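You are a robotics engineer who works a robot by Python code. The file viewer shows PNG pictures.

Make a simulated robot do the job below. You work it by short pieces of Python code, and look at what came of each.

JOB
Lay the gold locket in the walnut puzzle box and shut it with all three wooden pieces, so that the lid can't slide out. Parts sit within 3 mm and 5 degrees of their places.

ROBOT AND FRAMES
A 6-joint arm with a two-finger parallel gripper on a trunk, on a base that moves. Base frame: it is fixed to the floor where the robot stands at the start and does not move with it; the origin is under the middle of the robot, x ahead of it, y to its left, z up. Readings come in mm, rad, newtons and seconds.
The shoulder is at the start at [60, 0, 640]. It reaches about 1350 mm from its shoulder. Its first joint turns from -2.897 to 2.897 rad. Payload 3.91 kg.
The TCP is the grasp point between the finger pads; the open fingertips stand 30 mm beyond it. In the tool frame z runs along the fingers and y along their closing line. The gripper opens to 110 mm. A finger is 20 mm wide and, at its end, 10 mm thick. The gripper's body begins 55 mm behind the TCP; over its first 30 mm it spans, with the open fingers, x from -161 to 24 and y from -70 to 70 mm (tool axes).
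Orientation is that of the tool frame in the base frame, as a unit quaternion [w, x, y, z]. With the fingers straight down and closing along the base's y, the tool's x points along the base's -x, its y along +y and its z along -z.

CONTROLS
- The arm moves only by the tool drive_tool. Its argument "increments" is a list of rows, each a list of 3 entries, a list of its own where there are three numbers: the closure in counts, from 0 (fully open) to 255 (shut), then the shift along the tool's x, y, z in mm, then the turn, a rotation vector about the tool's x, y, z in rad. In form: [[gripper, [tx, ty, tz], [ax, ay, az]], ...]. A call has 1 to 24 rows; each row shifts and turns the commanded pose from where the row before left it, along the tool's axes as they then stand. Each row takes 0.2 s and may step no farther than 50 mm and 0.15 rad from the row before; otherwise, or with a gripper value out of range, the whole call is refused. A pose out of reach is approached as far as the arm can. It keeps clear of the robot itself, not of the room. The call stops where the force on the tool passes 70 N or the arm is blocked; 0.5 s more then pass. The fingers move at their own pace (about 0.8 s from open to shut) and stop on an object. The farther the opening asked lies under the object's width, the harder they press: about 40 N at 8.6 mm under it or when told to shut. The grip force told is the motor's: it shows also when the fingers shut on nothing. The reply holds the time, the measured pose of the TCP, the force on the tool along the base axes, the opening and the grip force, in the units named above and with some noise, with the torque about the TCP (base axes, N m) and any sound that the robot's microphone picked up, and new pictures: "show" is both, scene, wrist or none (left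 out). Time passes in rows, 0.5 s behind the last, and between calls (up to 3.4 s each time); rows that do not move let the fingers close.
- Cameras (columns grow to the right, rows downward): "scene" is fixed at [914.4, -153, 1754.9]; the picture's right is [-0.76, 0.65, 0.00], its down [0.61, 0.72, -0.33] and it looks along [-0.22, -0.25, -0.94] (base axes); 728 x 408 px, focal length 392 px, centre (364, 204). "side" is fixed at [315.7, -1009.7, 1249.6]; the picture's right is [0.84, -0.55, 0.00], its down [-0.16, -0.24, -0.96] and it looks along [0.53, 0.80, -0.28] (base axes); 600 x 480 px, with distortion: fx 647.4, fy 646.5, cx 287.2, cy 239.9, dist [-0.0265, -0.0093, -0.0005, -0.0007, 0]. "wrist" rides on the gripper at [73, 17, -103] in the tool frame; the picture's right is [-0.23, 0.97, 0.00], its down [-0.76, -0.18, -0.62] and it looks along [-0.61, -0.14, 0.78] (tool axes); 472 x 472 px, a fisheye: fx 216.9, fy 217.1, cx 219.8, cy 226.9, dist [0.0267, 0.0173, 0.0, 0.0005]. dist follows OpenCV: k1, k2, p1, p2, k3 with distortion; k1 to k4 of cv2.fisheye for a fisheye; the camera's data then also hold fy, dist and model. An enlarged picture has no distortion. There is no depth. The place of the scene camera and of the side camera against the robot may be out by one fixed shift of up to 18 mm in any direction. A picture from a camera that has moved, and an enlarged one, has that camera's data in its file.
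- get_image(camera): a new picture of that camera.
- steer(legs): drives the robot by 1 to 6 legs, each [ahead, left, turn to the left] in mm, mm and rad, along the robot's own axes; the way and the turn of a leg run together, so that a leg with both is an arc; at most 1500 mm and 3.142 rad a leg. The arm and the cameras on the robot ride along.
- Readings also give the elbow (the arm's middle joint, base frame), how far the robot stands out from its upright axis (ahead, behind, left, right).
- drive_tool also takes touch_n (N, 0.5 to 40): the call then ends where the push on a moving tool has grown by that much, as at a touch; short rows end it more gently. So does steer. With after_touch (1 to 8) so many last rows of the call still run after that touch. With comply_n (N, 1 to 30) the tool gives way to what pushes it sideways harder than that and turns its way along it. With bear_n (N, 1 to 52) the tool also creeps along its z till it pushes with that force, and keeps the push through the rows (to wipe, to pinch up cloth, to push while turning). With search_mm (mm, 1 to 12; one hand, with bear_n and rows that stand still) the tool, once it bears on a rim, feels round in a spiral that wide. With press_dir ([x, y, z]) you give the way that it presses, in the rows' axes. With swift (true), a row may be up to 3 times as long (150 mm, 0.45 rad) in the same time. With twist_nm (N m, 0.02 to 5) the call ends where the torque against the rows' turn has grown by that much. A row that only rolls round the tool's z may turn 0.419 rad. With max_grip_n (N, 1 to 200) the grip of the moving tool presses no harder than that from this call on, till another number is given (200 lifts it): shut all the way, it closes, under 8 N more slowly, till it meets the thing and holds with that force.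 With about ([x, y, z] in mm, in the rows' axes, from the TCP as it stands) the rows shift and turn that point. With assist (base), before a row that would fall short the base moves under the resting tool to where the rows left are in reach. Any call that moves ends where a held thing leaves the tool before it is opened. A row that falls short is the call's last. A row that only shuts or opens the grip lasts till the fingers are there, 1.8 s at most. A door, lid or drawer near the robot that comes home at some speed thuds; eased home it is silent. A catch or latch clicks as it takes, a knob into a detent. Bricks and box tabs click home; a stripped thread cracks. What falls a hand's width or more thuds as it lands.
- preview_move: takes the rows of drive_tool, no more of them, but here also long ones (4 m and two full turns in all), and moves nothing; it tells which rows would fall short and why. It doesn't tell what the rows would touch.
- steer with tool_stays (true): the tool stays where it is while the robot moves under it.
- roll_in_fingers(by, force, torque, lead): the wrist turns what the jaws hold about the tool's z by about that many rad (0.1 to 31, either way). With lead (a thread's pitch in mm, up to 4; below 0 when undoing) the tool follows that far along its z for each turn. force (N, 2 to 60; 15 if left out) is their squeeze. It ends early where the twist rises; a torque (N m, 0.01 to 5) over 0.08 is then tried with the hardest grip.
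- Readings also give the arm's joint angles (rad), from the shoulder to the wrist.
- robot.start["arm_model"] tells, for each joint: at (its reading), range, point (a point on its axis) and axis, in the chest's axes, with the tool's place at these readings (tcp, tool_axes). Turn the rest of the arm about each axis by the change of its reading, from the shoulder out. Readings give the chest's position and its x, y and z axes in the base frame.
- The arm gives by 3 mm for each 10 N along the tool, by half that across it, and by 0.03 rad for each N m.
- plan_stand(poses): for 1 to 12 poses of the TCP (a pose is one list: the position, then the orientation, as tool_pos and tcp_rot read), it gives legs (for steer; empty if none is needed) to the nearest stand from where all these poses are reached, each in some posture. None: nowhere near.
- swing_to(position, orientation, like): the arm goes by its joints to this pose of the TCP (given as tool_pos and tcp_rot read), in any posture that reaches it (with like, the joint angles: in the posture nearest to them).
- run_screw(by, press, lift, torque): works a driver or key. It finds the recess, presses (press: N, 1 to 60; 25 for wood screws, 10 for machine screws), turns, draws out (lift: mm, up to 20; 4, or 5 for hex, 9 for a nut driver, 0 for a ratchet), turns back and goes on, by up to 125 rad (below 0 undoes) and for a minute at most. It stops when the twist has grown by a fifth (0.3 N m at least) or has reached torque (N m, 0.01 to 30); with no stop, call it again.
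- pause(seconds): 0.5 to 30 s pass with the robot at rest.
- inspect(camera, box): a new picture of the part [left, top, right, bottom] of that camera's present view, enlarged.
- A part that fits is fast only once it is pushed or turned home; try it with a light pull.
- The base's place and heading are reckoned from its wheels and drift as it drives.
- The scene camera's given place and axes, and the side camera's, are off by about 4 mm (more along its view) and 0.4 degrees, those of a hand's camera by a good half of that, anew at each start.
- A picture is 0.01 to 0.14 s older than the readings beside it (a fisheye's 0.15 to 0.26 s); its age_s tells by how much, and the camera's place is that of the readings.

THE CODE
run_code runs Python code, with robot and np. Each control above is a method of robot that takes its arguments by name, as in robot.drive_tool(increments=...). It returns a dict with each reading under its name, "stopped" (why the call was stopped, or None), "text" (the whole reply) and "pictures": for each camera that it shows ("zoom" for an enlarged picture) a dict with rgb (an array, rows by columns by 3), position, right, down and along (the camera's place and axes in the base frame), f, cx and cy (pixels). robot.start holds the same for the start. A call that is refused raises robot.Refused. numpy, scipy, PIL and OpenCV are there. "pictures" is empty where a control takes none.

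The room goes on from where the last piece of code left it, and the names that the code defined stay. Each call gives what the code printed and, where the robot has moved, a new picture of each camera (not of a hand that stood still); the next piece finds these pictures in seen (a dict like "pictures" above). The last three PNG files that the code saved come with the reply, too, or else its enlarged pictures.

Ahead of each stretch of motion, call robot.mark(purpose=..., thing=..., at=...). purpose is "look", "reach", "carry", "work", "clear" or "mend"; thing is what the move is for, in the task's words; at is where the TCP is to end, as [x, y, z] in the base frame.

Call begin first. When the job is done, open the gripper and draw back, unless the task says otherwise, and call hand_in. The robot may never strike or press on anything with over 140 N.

Request:
begin()

```text
The code runs in /workdir/runs/start0.
t: 0.0
tool_pos: [394.8, -503.8, 1093.2]
tcp_rot: [0.0, 0.0, 1.0, 0.0]
contact_force: [0.6, -0.8, 0.3]
torque: [-0.02, 0.01, 0.02]
finger_gap: 110.0
gripper_force: 0.1
joint angles: [0.984, 0.017, 0.0, 1.513, 0.0, 1.607, -0.984]
elbow: [91.0, -47.8, 1232.7]
robot x, y, heading: [0.6, 1.2, 0.009]
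stands out: [558.0, 305.0, 305.0, 574.0]
chest position: [62.1, -0.4, 639.3]
chest axes: [[1.0, 0.0, -0.0021], [0.0, 1.0, 0.0018], [0.0021, -0.0018, 1.0]]
at 0 s; pictures: scene, wrist, side
```

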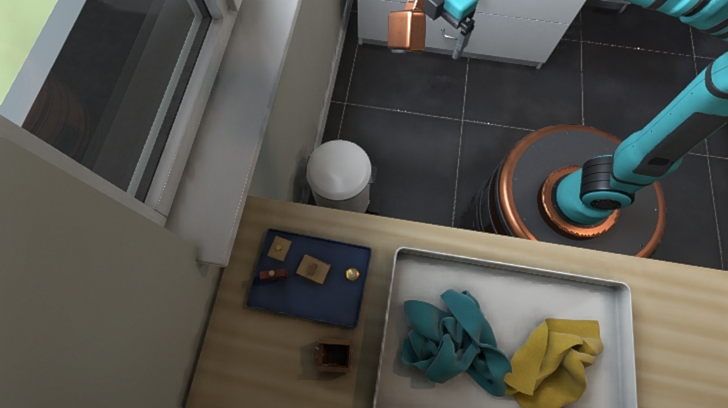

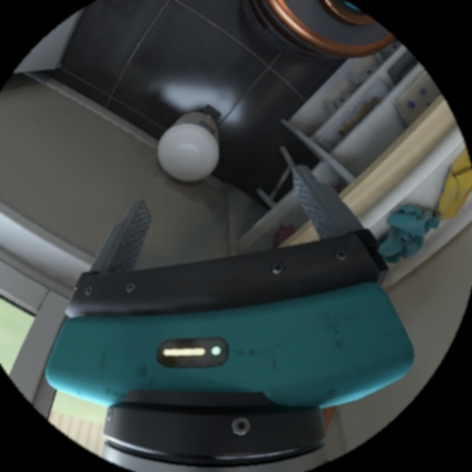

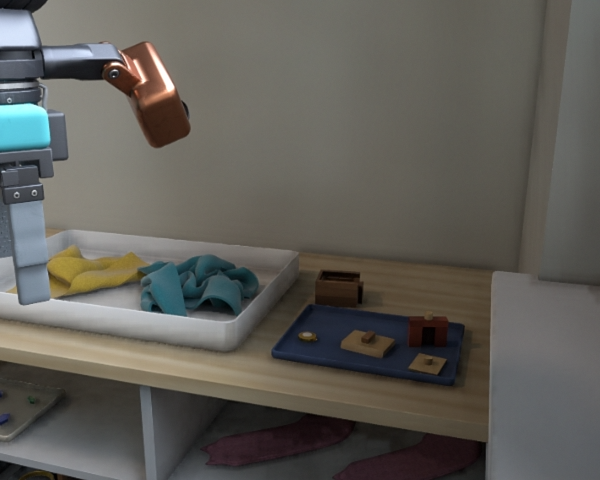

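```python
print(robot.start.keys())
print(robot.start['arm_model'])
from PIL import Image
def save(p,name,scale=1):
    im=Image.fromarray(p['rgb'])
    if scale!=1: im=im.resize((int(im.width*scale),int(im.height*scale)),Image.LANCZOS)
    im.save(name)
r1=robot.inspect(camera='side',box=[295,250,395,330]); z1=r1['pictures']['zoom']; print({k:v for k,v in z1.items() if k!='rgb'}, z1['rgb'].shape)
r2=robot.inspect(camera='side',box=[335,300,455,396]); z2=r2['pictures']['zoom']
r3=robot.inspect(camera='scene',box=[290,325,380,390]); z3=r3['pictures']['zoom']; print(z3['rgb'].shape)
print(r1['text'])
save(z1,'a.png');save(z2,'b.png');save(z3,'c.png')
```

```text
dict_keys(['stopped', 'text', 't', 'tool_pos', 'tcp_rot', 'contact_force', 'torque', 'finger_gap', 'gripper_force', 'joint angles', 'elbow', 'robot x, y, heading', 'stands out', 'chest position', 'chest axes', 'pictures', 'arm_model'])
{'at': [0.98489, 0.01745, 0.0, 1.5139, -0.00017, 1.60745, -0.98437], 'range': [[-2.86234, 2.86234], [-1.46608, 2.05949], [0.0, 0.0], [0.03491, 2.56563], [-2.86234, 2.86234], [-2.00713, 2.00713], [-3.00197, 3.00197]], 'point': [[-1.1, 0.9, -149.3], [-1.4, 1.2, 0.7], [0.0, -1.1, 178.5], [28.7, -45.0, 592.7], [124.3, -189.1, 646.3], [329.8, -498.9, 661.9], [330.1, -499.2, 591.9]], 'axis': [[0.0021, -0.0018, -1.0], [0.8332, 0.5529, 0.0008], [0.0, 0.0, 0.0], [0.8332, 0.5529, 0.0008], [0.5524, -0.8325, 0.042], [0.8332, 0.5529, 0.0007], [0.0036, -0.0041, -1.0]], 'slides': [False, False, False, False, False, False, False], 'tcp': [330.5, -499.8, 456.9], 'tool_axes': [[-1.0, 0.0006, -0.0036], [0.0006, 1.0, -0.0041], [0.0036, -0.0041, -1.0]]}
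{'position': array([  315.7, -1009.7,  1249.6]), 'right': array([ 0.8359, -0.5489,  0.    ]), 'down': array([-0.1554, -0.2366, -0.9591]), 'along': array([ 0.5265,  0.8017, -0.283 ]), 'f': 3858.0, 'cx': -45.1, 'cy': -60.3, 'age_s': 0.092} (479, 600, 3)
(408, 728, 3)
5.96 times; it has an f, cx and cy of its own
at 0 s; pictures: a.png, b.png, c.png
```

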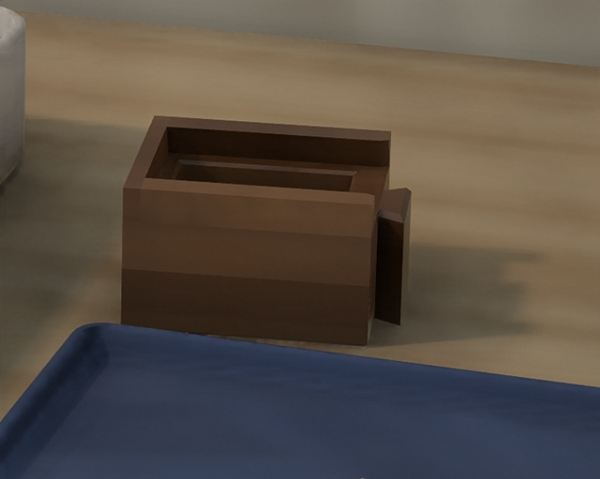

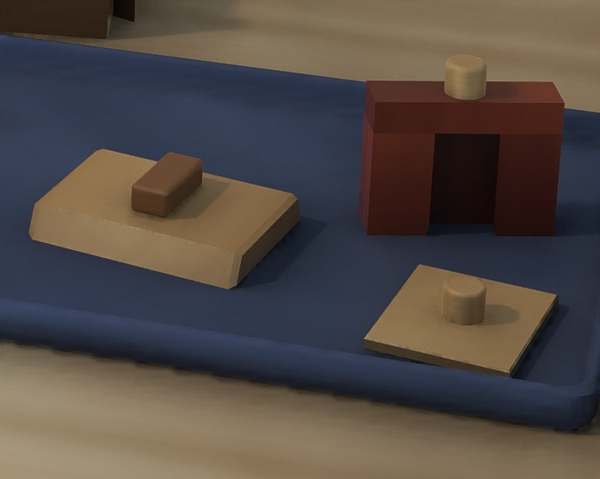

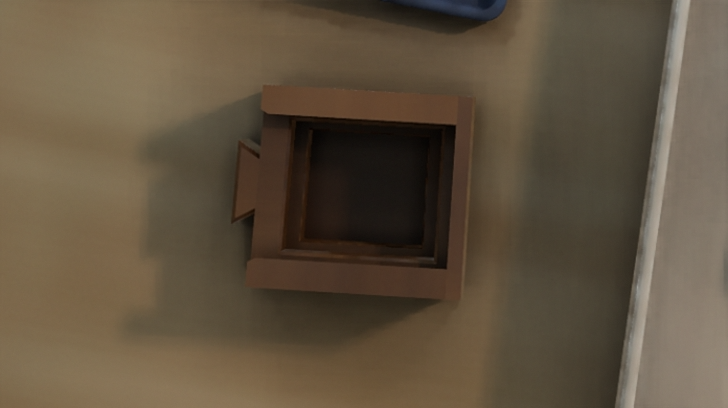

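```python
r4=robot.inspect(camera='scene',box=[245,225,366,293]); z4=r4['pictures']['zoom']
r5=robot.inspect(camera='side',box=[270,295,370,375]); z5=r5['pictures']['zoom']
r6=robot.inspect(camera='scene',box=[245,228,305,292]); z6=r6['pictures']['zoom']
print(r4['text'],r6['text'],r3['text'])
save(z4,'a.png',2);save(z5,'b.png');save(z6,'c.png',2)
```

```text
6.00 times; it has an f, cx and cy of its own 6.37 times; it has an f, cx and cy of its own 6.28 times; it has an f, cx and cy of its own
at 0 s; pictures: a.png, b.png, c.png
```

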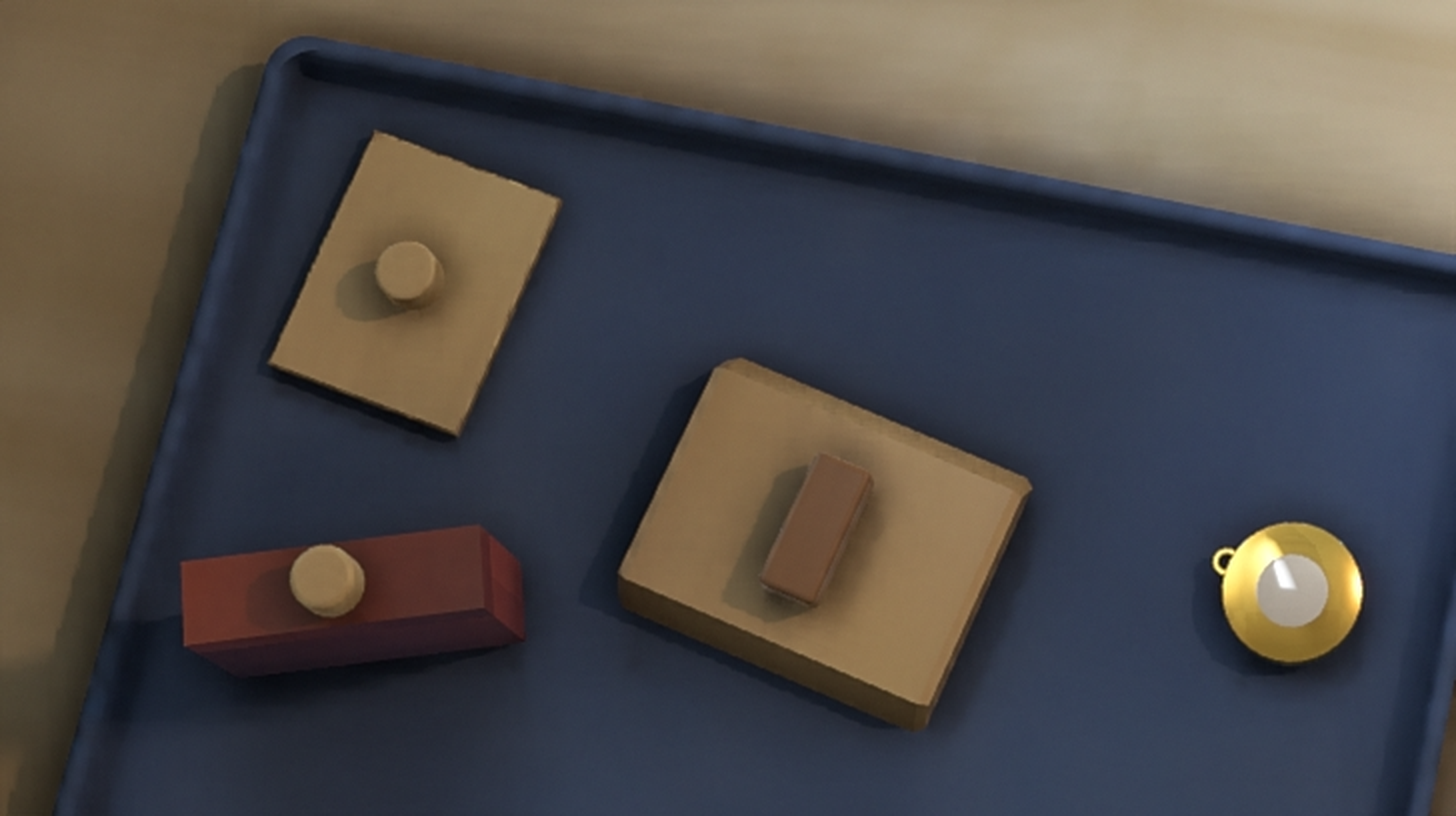

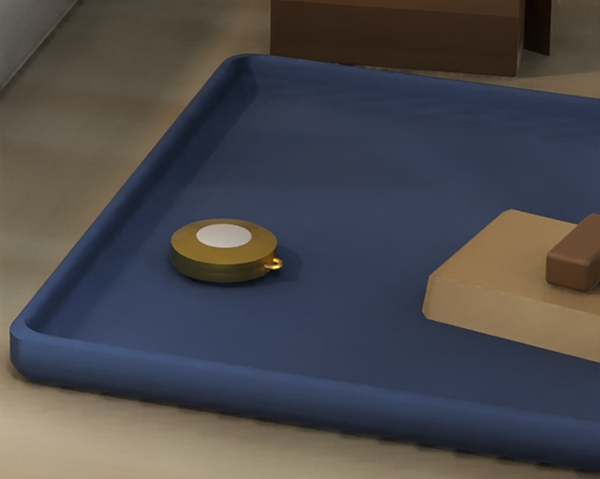

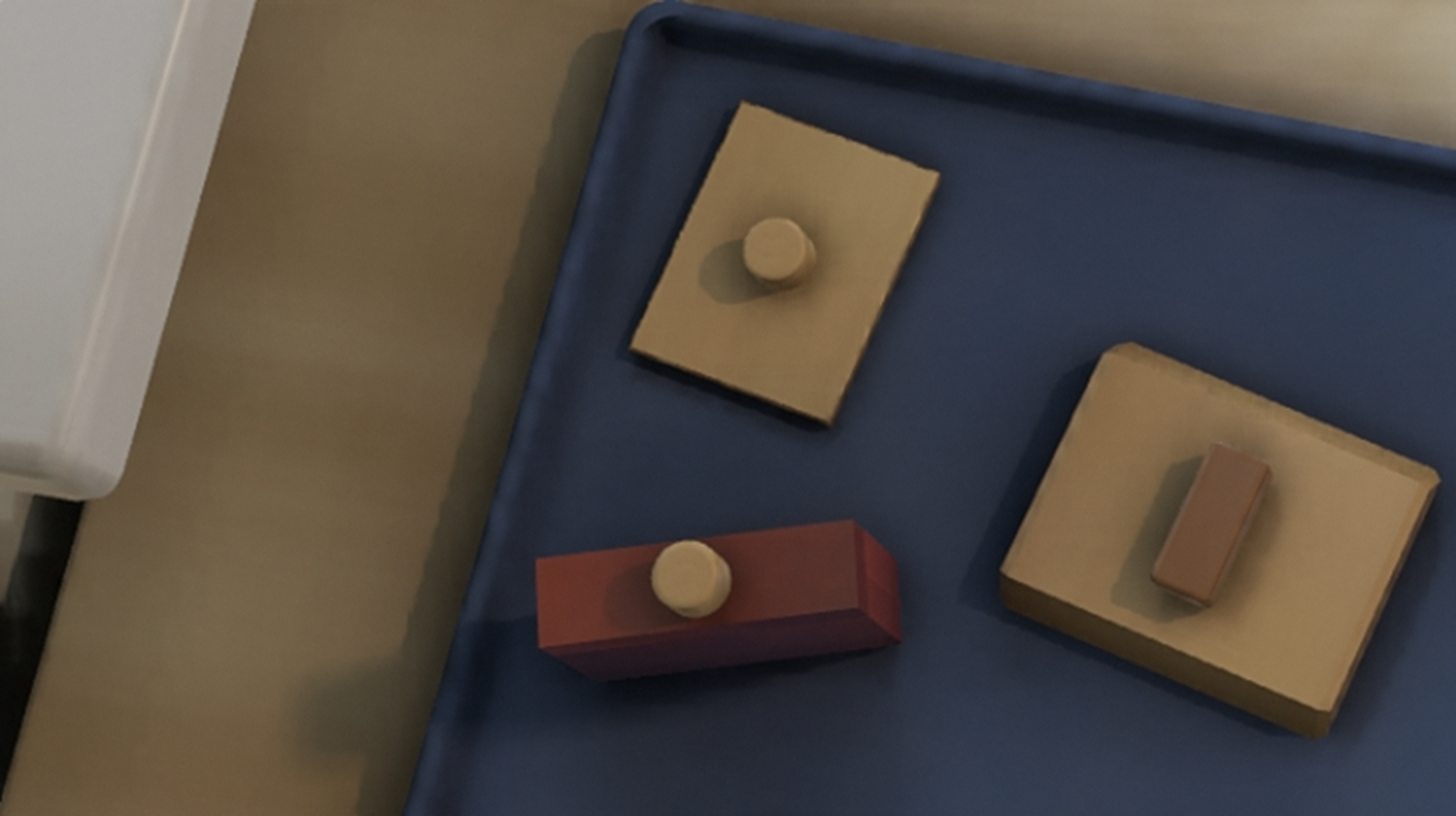

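```python
import cv2
def grab(cam,box,n=4):
    ps=[robot.inspect(camera=cam,box=box)['pictures']['zoom'] for _ in range(n)]
    p=dict(ps[0]); p['f32']=np.mean([q['rgb'].astype(np.float32) for q in ps],0); p['rgb']=p['f32'].clip(0,255).astype(np.uint8)
    return p
def view(p,name,crop=None,s=3,gamma=0.6,pts=None,lines=None):
    a=p.get('f32',p['rgb']).astype(np.float32)
    if crop is None: crop=[0,0,a.shape[1],a.shape[0]]
    a=a[crop[1]:crop[3],crop[0]:crop[2]]
    a=cv2.resize(a,None,fx=s,fy=s,interpolation=cv2.INTER_CUBIC)
    a=(255*(a.clip(0,255)/255)**gamma).astype(np.uint8).copy()
    T=lambda q:(int(round(((q[0]-crop[0]+0.5)*s-0.5)*16)),int(round(((q[1]-crop[1]+0.5)*s-0.5)*16)))
    if pts is not None:
        for q in pts: cv2.circle(a,T(q),3*16,(0,255,0),1,cv2.LINE_AA,4)
    if lines is not None:
        for q0,q1 in lines: cv2.line(a,T(q0),T(q1),(0,255,0),1,cv2.LINE_AA,4)
    Image.fromarray(a).save(name)
def ray(p,u,v):
    d=np.array(p['along'])+np.array(p['right'])*(u-p['cx'])/p['f']+np.array(p['down'])*(v-p['cy'])/p['f']
    return np.array(p['position'],float),d/np.linalg.norm(d)
def proj(p,X):
    d=np.array(X,float)-np.array(p['position'])
    z=d@np.array(p['along'])
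    return np.stack([p['cx']+p['f']*(d@np.array(p['right']))/z,p['cy']+p['f']*(d@np.array(p['down']))/z],-1)
def tri(*obs):
    A=np.zeros((3,3));b=np.zeros(3);R=[]
    for p,(u,v) in obs:
        o,d=ray(p,u,v);M=np.eye(3)-np.outer(d,d);A+=M;b+=M@o;R.append((o,M))
    X=np.linalg.solve(A,b)
    return X,[round(float(np.linalg.norm(M@(X-o))),2) for o,M in R]
def onz(p,uv,z):
    o,d=ray(p,*uv);return o+d*(z-o[2])/d[2]
np.set_printoptions(precision=2,suppress=True)
Bs=grab('side',[295,250,395,330]); Bt=grab('scene',[290,325,380,390])
view(Bs,'a.png',[100,90,440,370],4); view(Bt,'b.png',[210,60,500,320],4)
print({k:v for k,v in Bt.items() if k not in('rgb','f32')})
```

```text
{'position': array([ 914.4, -153. , 1754.9]), 'right': array([-0.76,  0.65,  0.  ]), 'down': array([ 0.61,  0.72, -0.33]), 'along': array([-0.22, -0.25, -0.94]), 'f': 2462.4, 'cx': 546.0, 'cy': -759.5, 'age_s': 0.099}
at 0 s; pictures: a.png, b.png
```

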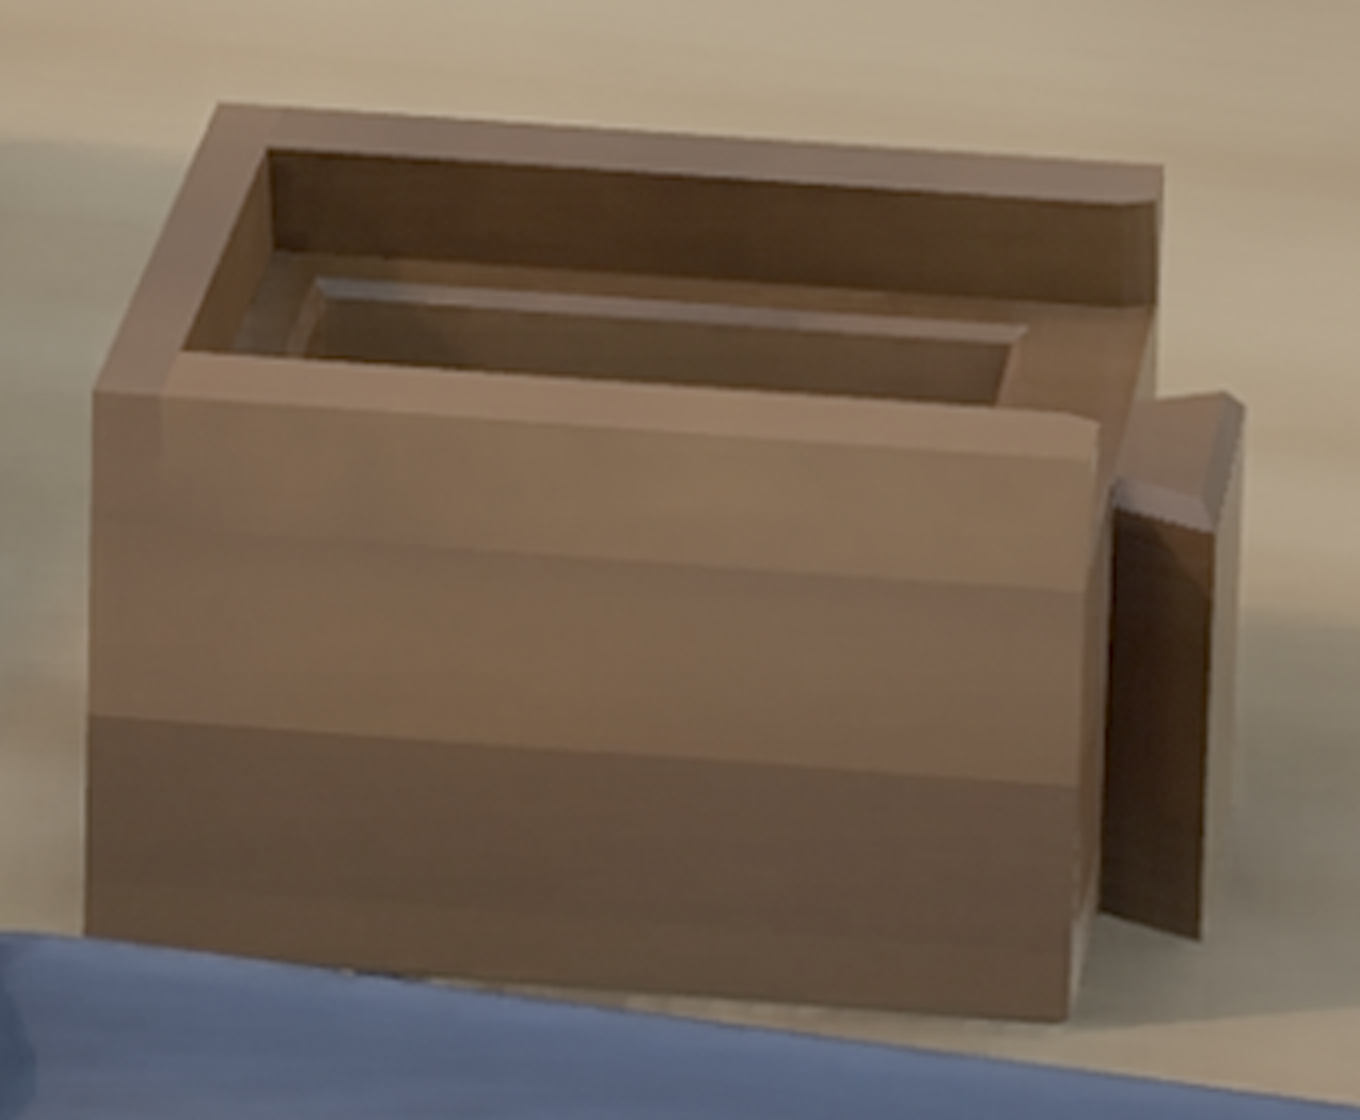

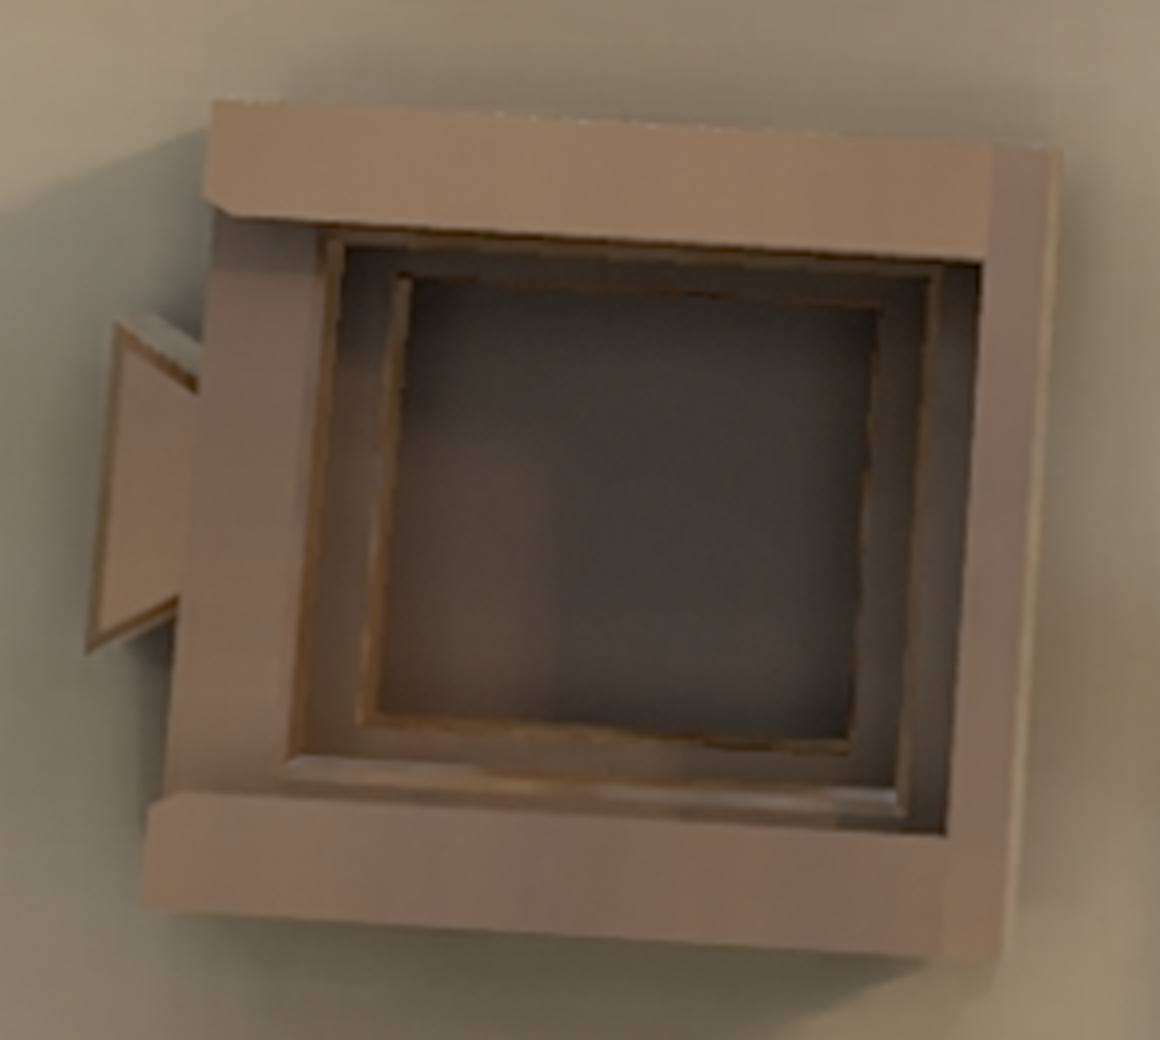

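```python
def U(crop,s): return lambda x,y:((x+0.5)/s-0.5+crop[0],(y+0.5)/s-0.5+crop[1])
us=U([100,90],4); ut=U([210,60],4)
print(np.array2string(np.array([Bt['right'],Bt['down'],Bt['along']]),precision=5))
boxobs={'NL':(us(94,390),ut(1054,149)),'NR':(us(1092,459),ut(214,101)),'FL':(us(218,102),ut(1000,958)),'FR':(us(1164,165),ut(142,906)),
'iFL':(us(267,149),ut(946,833)),'iNL':(us(183,351),ut(983,262)),
'tenN':(us(1213,531),ut(114,322)),'tenF':(us(1245,405),ut(85,655)),'pocFR':(us(1028,325),ut(275,772)),'pocFL':(us(315,277),ut(908,815))}
BP={}
for k,(a,b) in boxobs.items():
    X,e=tri((Bs,a),(Bt,b));BP[k]=X;print(k,X,e)
for a,b in [('NL','NR'),('FL','FR'),('NL','FL'),('NR','FR'),('iFL','iNL'),('tenN','tenF')]:
    d=BP[b]-BP[a];print(a,b,np.linalg.norm(d),np.degrees(np.arctan2(d[1],d[0])))
Ps=grab('side',[335,305,435,385]); Ps2=grab('side',[385,305,485,385]); Pt=grab('scene',[245,225,366,293])
view(Ps,'a.png',[20,120,380,340],4,0.8); view(Pt,'b.png',[290,160,540,380],5,0.8)
```

```text
[[-0.7586  0.6515  0.    ]
 [ 0.6149  0.716  -0.3306]
 [-0.2154 -0.2508 -0.9438]]
NL [ 929.33 -168.81  868.99] [3.14, 3.14]
NR [ 981.02 -218.14  868.72] [3.29, 3.29]
FL [ 973.49 -123.32  869.32] [3.12, 3.12]
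FR [1024.95 -172.6   869.02] [3.18, 3.18]
iFL [ 970.69 -133.52  869.08] [3.2, 3.2]
iNL [ 939.6  -165.73  868.99] [3.27, 3.27]
tenN [ 999.35 -210.4   857.11] [3.57, 3.57]
tenF [1017.85 -191.34  857.17] [3.31, 3.31]
pocFR [1011.27 -173.76  859.36] [3.11, 3.11]
pocFL [ 972.96 -136.55  859.39] [3.08, 3.08]
NL NR 71.45240383825565 -43.65969917169216
FL FR 71.24724838678242 -43.75692044500771
NL FL 63.395717347445014 45.85203637020645
NR FR 63.27324138174657 46.037089333087636
iFL iNL 44.76454301840315 -133.98044136592944
tenN tenF 26.559427814047837 45.85619334349527
at 0 s; pictures: a.png, b.png
```

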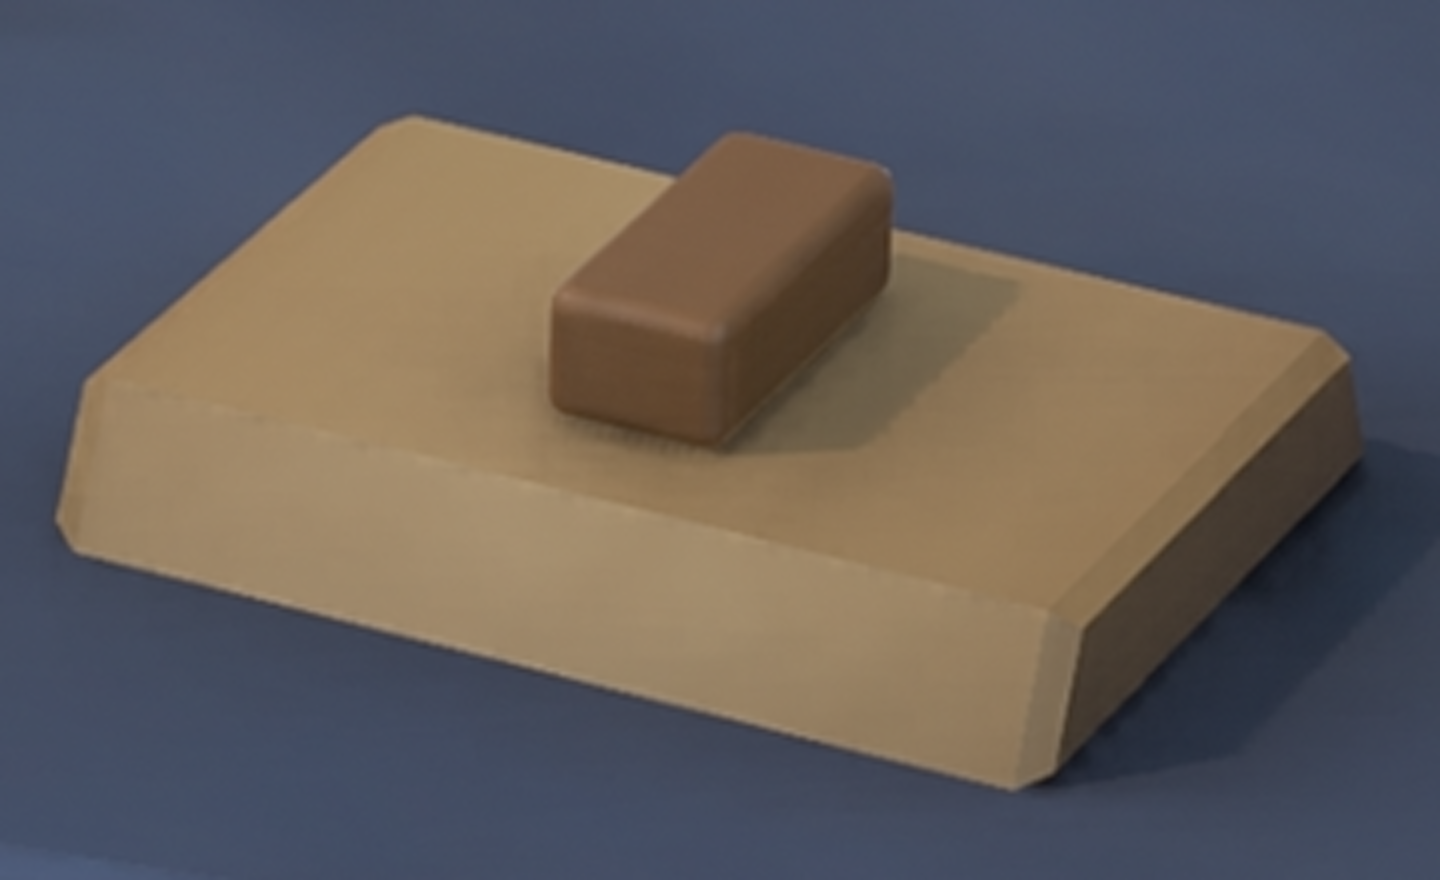

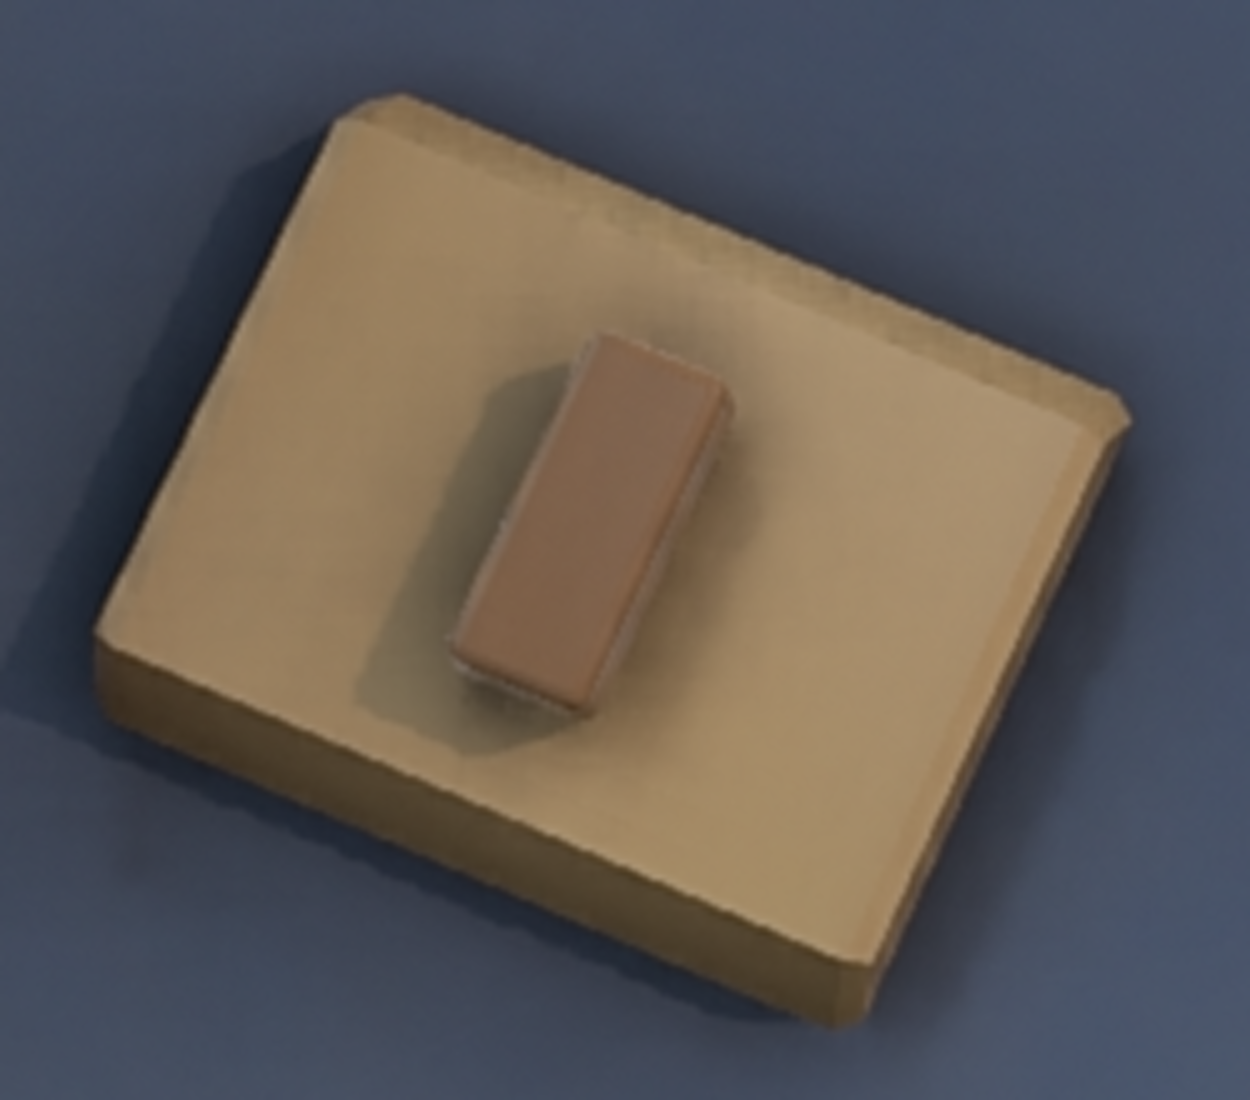

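```python
us=U([20,120],4); ut=U([290,160],5)
lidobs={'tNL':(us(108,372),ut(1085,424)),'tNR':(us(1050,608),ut(352,116)),'tFR':(us(1318,326),ut(116,647)),'tFL':(us(412,114),ut(846,961)),
'bNL':(us(76,552),ut(1115,393)),'bNR':(us(1015,792),ut(402,93))}
LP={}
for k,(a,b) in lidobs.items():
    X,e=tri((Ps,a),(Pt,b));LP[k]=X;print(k,X,e)
for a,b in [('tNL','tNR'),('tFL','tFR'),('tNL','tFL'),('tNR','tFR'),('bNL','bNR')]:
    d=LP[b]-LP[a];print(a,b,np.linalg.norm(d),np.degrees(np.arctan2(d[1],d[0])))
view(Ps2,'a.png',[110,20,410,280],4,0.55); view(Pt,'b.png',[75,50,300,355],4,0.7); view(Ps2,'c.png',[120,270,400,430],5,0.8)
```

```text
tNL [ 863.83 -330.61  839.07] [4.05, 4.05]
tNR [ 891.96 -386.73  838.8 ] [4.65, 4.65]
tFR [ 931.81 -365.83  838.78] [4.27, 4.27]
tFL [ 904.07 -310.42  838.8 ] [3.89, 3.89]
bNL [ 859.9  -332.95  828.88] [4.12, 4.12]
bNR [ 887.82 -388.47  828.52] [4.33, 4.33]
tNL tNR 62.76599092642385 -63.38155008909293
tFL tFR 61.96519219219587 -63.402912455126064
tNL tFL 45.014893367290895 26.65164960843835
tNR tFR 44.99856262275241 27.67065948617071
bNL bNR 62.1391571718153 -63.308247998665145
at 0 s; pictures: a.png, b.png, c.png
```

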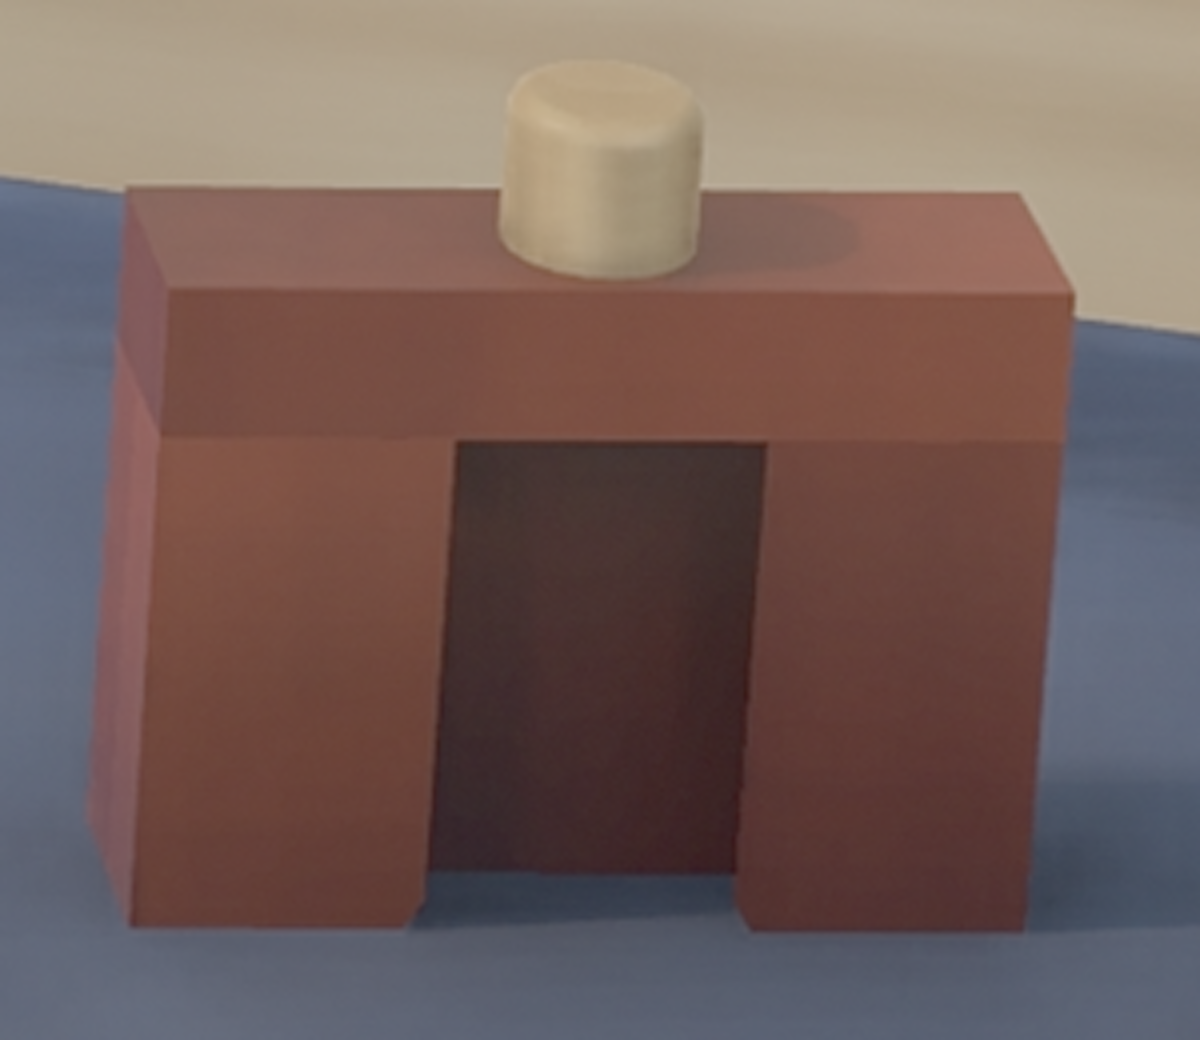

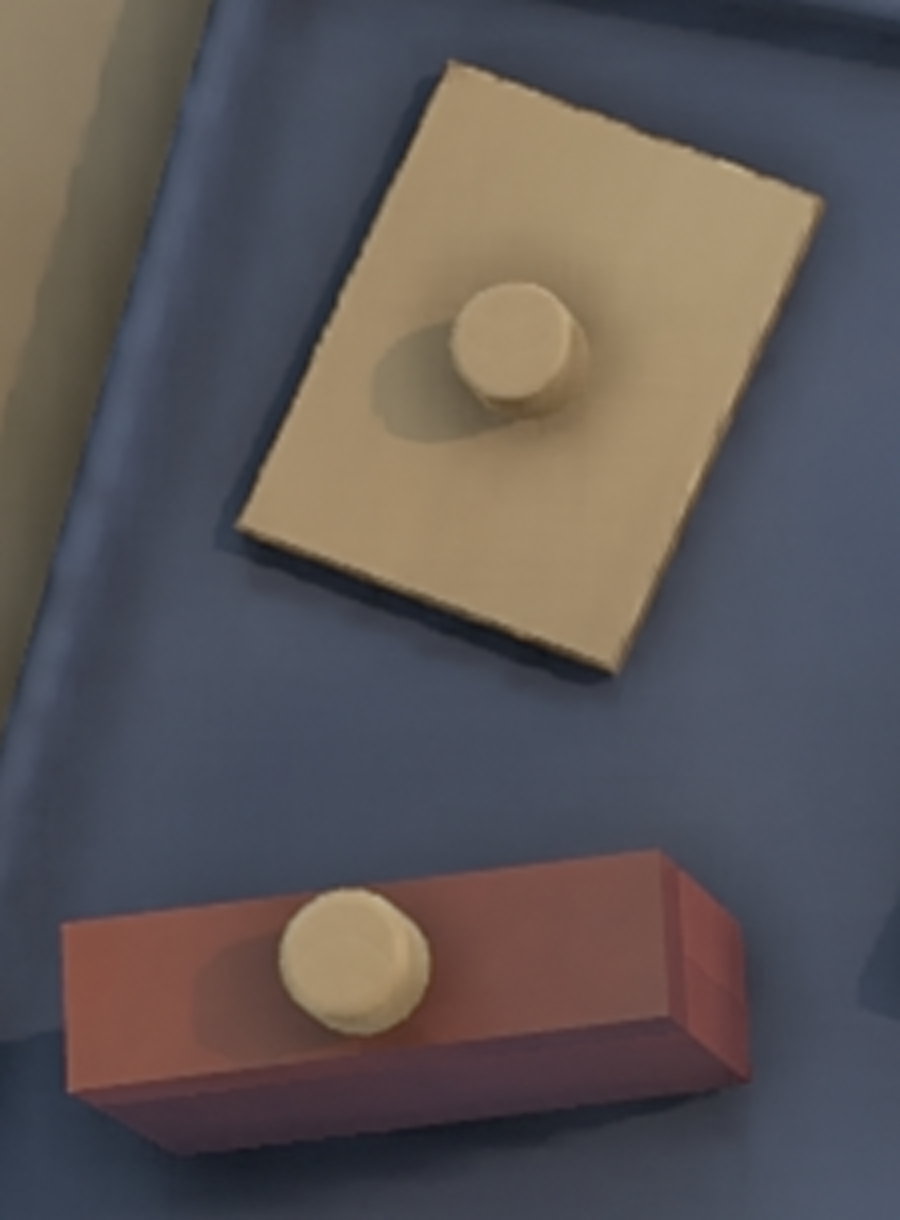

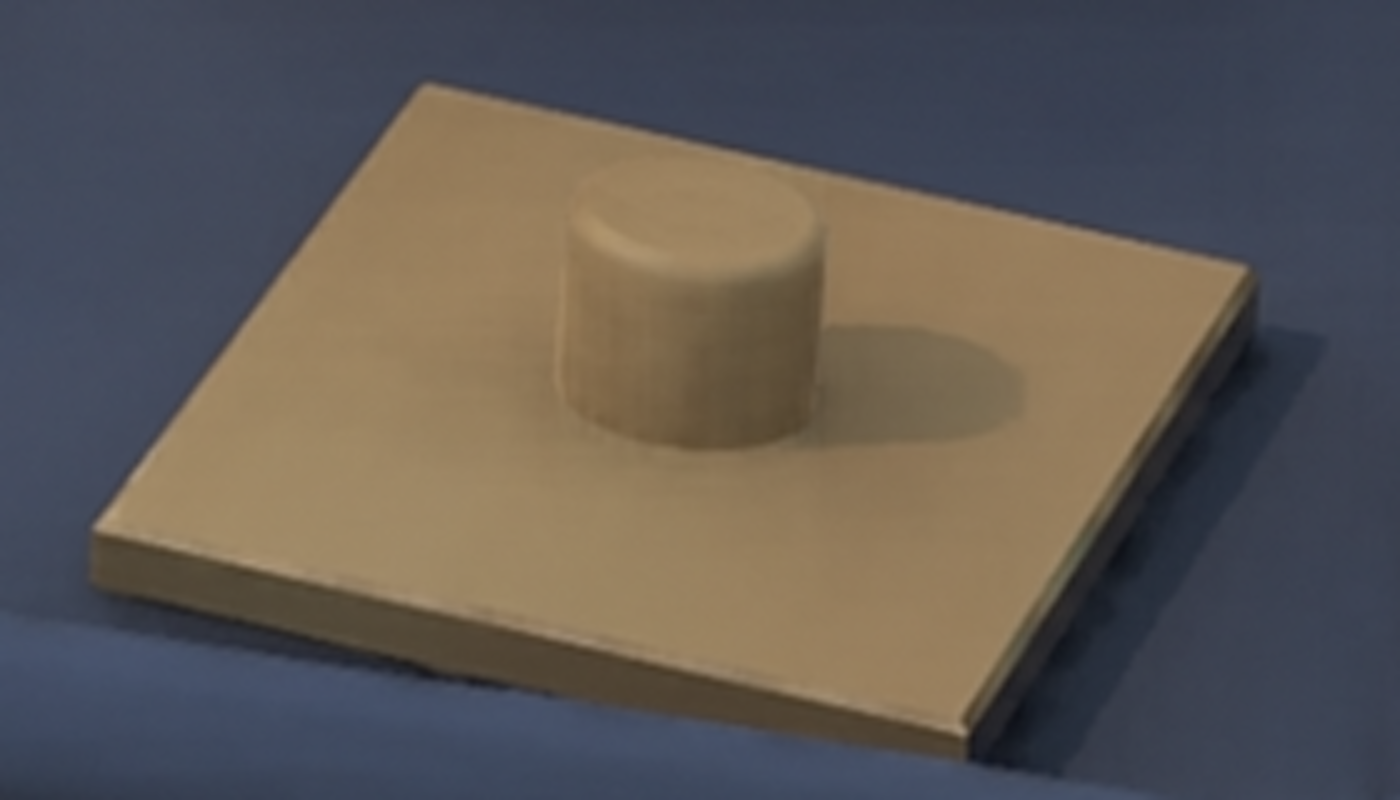

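```python
us=U([110,20],4); ut=U([75,50],4); uc=U([120,270],5)
keyobs={'NL':(us(168,290),ut(660,850)),'NR':(us(1075,294),ut(62,926)),'FR':(us(1020,193),ut(69,1092)),'FL':(us(126,186),ut(669,1016)),
'bNL':(us(131,927),ut(743,922)),'bFL':(us(89,815),ut(751,1081)),'knob':(us(607,95),ut(342,953))}
covobs={'NL':(uc(92,528),ut(824,201)),'NR':(uc(968,732),ut(450,59)),'FR':(uc(1256,266),ut(236,527)),'FL':(uc(425,80),ut(616,670)),'knob':(uc(697,205),ut(512,342))}
KP={};CP={}
for obs,D in((keyobs,KP),(covobs,CP)):
    for k,(a,b) in obs.items():
        X,e=tri((Ps2,a),(Pt,b));D[k]=X;print(k,X,e)
    for a,b in [('NL','NR'),('FL','FR'),('NL','FL'),('NR','FR')]:
        d=D[b]-D[a];print(a,b,np.linalg.norm(d),np.degrees(np.arctan2(d[1],d[0])))
print('locket top',tri((z5,(223.5,235.5)),(Pt,(1291.5/2,590/2))))
print('locket dia',np.linalg.norm(onz(Pt,(1222/2,592/2),835)-onz(Pt,(1363/2,592/2),835)))
Gs=grab('side',[0,140,200,320]); Gt=grab('scene',[380,0,500,68])
Ls=grab('side',[270,295,370,375])
view(Gs,'a.png',None,2,0.8); view(Gt,'b.png',None,2,0.8); view(Ls,'c.png',[150,200,300,300],6,0.8)
```

```text
NL [ 945.93 -384.09  871.33] [4.17, 4.17]
NR [ 992.68 -414.6   871.25] [4.37, 4.37]
FR [1001.32 -401.69  871.24] [4.22, 4.22]
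FL [ 954.67 -371.09  871.5 ] [4.1, 4.1]
bNL [ 945.66 -384.4   828.69] [4.18, 4.18]
bFL [ 954.4  -371.43  828.83] [4.2, 4.2]
knob [ 973.63 -392.92  881.05] [4.23, 4.23]
NL NR 55.8196046401807 -33.13515532294219
FL FR 55.79503387592201 -33.25873108317548
NL FL 15.656452124518411 56.09342368552222
NR FR 15.534897473083074 56.18048845850051
NL [ 895.48 -436.02  831.74] [4.5, 4.5]
NR [ 915.17 -472.05  831.85] [4.7, 4.7]
FR [ 959.83 -447.18  832.1 ] [4.65, 4.65]
FL [ 940.06 -411.53  832.17] [4.2, 4.2]
knob [ 927.76 -441.54  841.65] [4.51, 4.51]
NL NR 41.05208475926992 -61.338514916648876
FL FR 40.76142718692248 -60.9870679376497
NL FL 50.8636517057848 28.787775744114473
NR FR 51.113909714990704 29.113728583428003
locket top (array([ 835.19, -280.68,  836.91]), [3.84, 3.84])
locket dia 27.46706610861009
at 0 s; pictures: a.png, b.png, c.png
```

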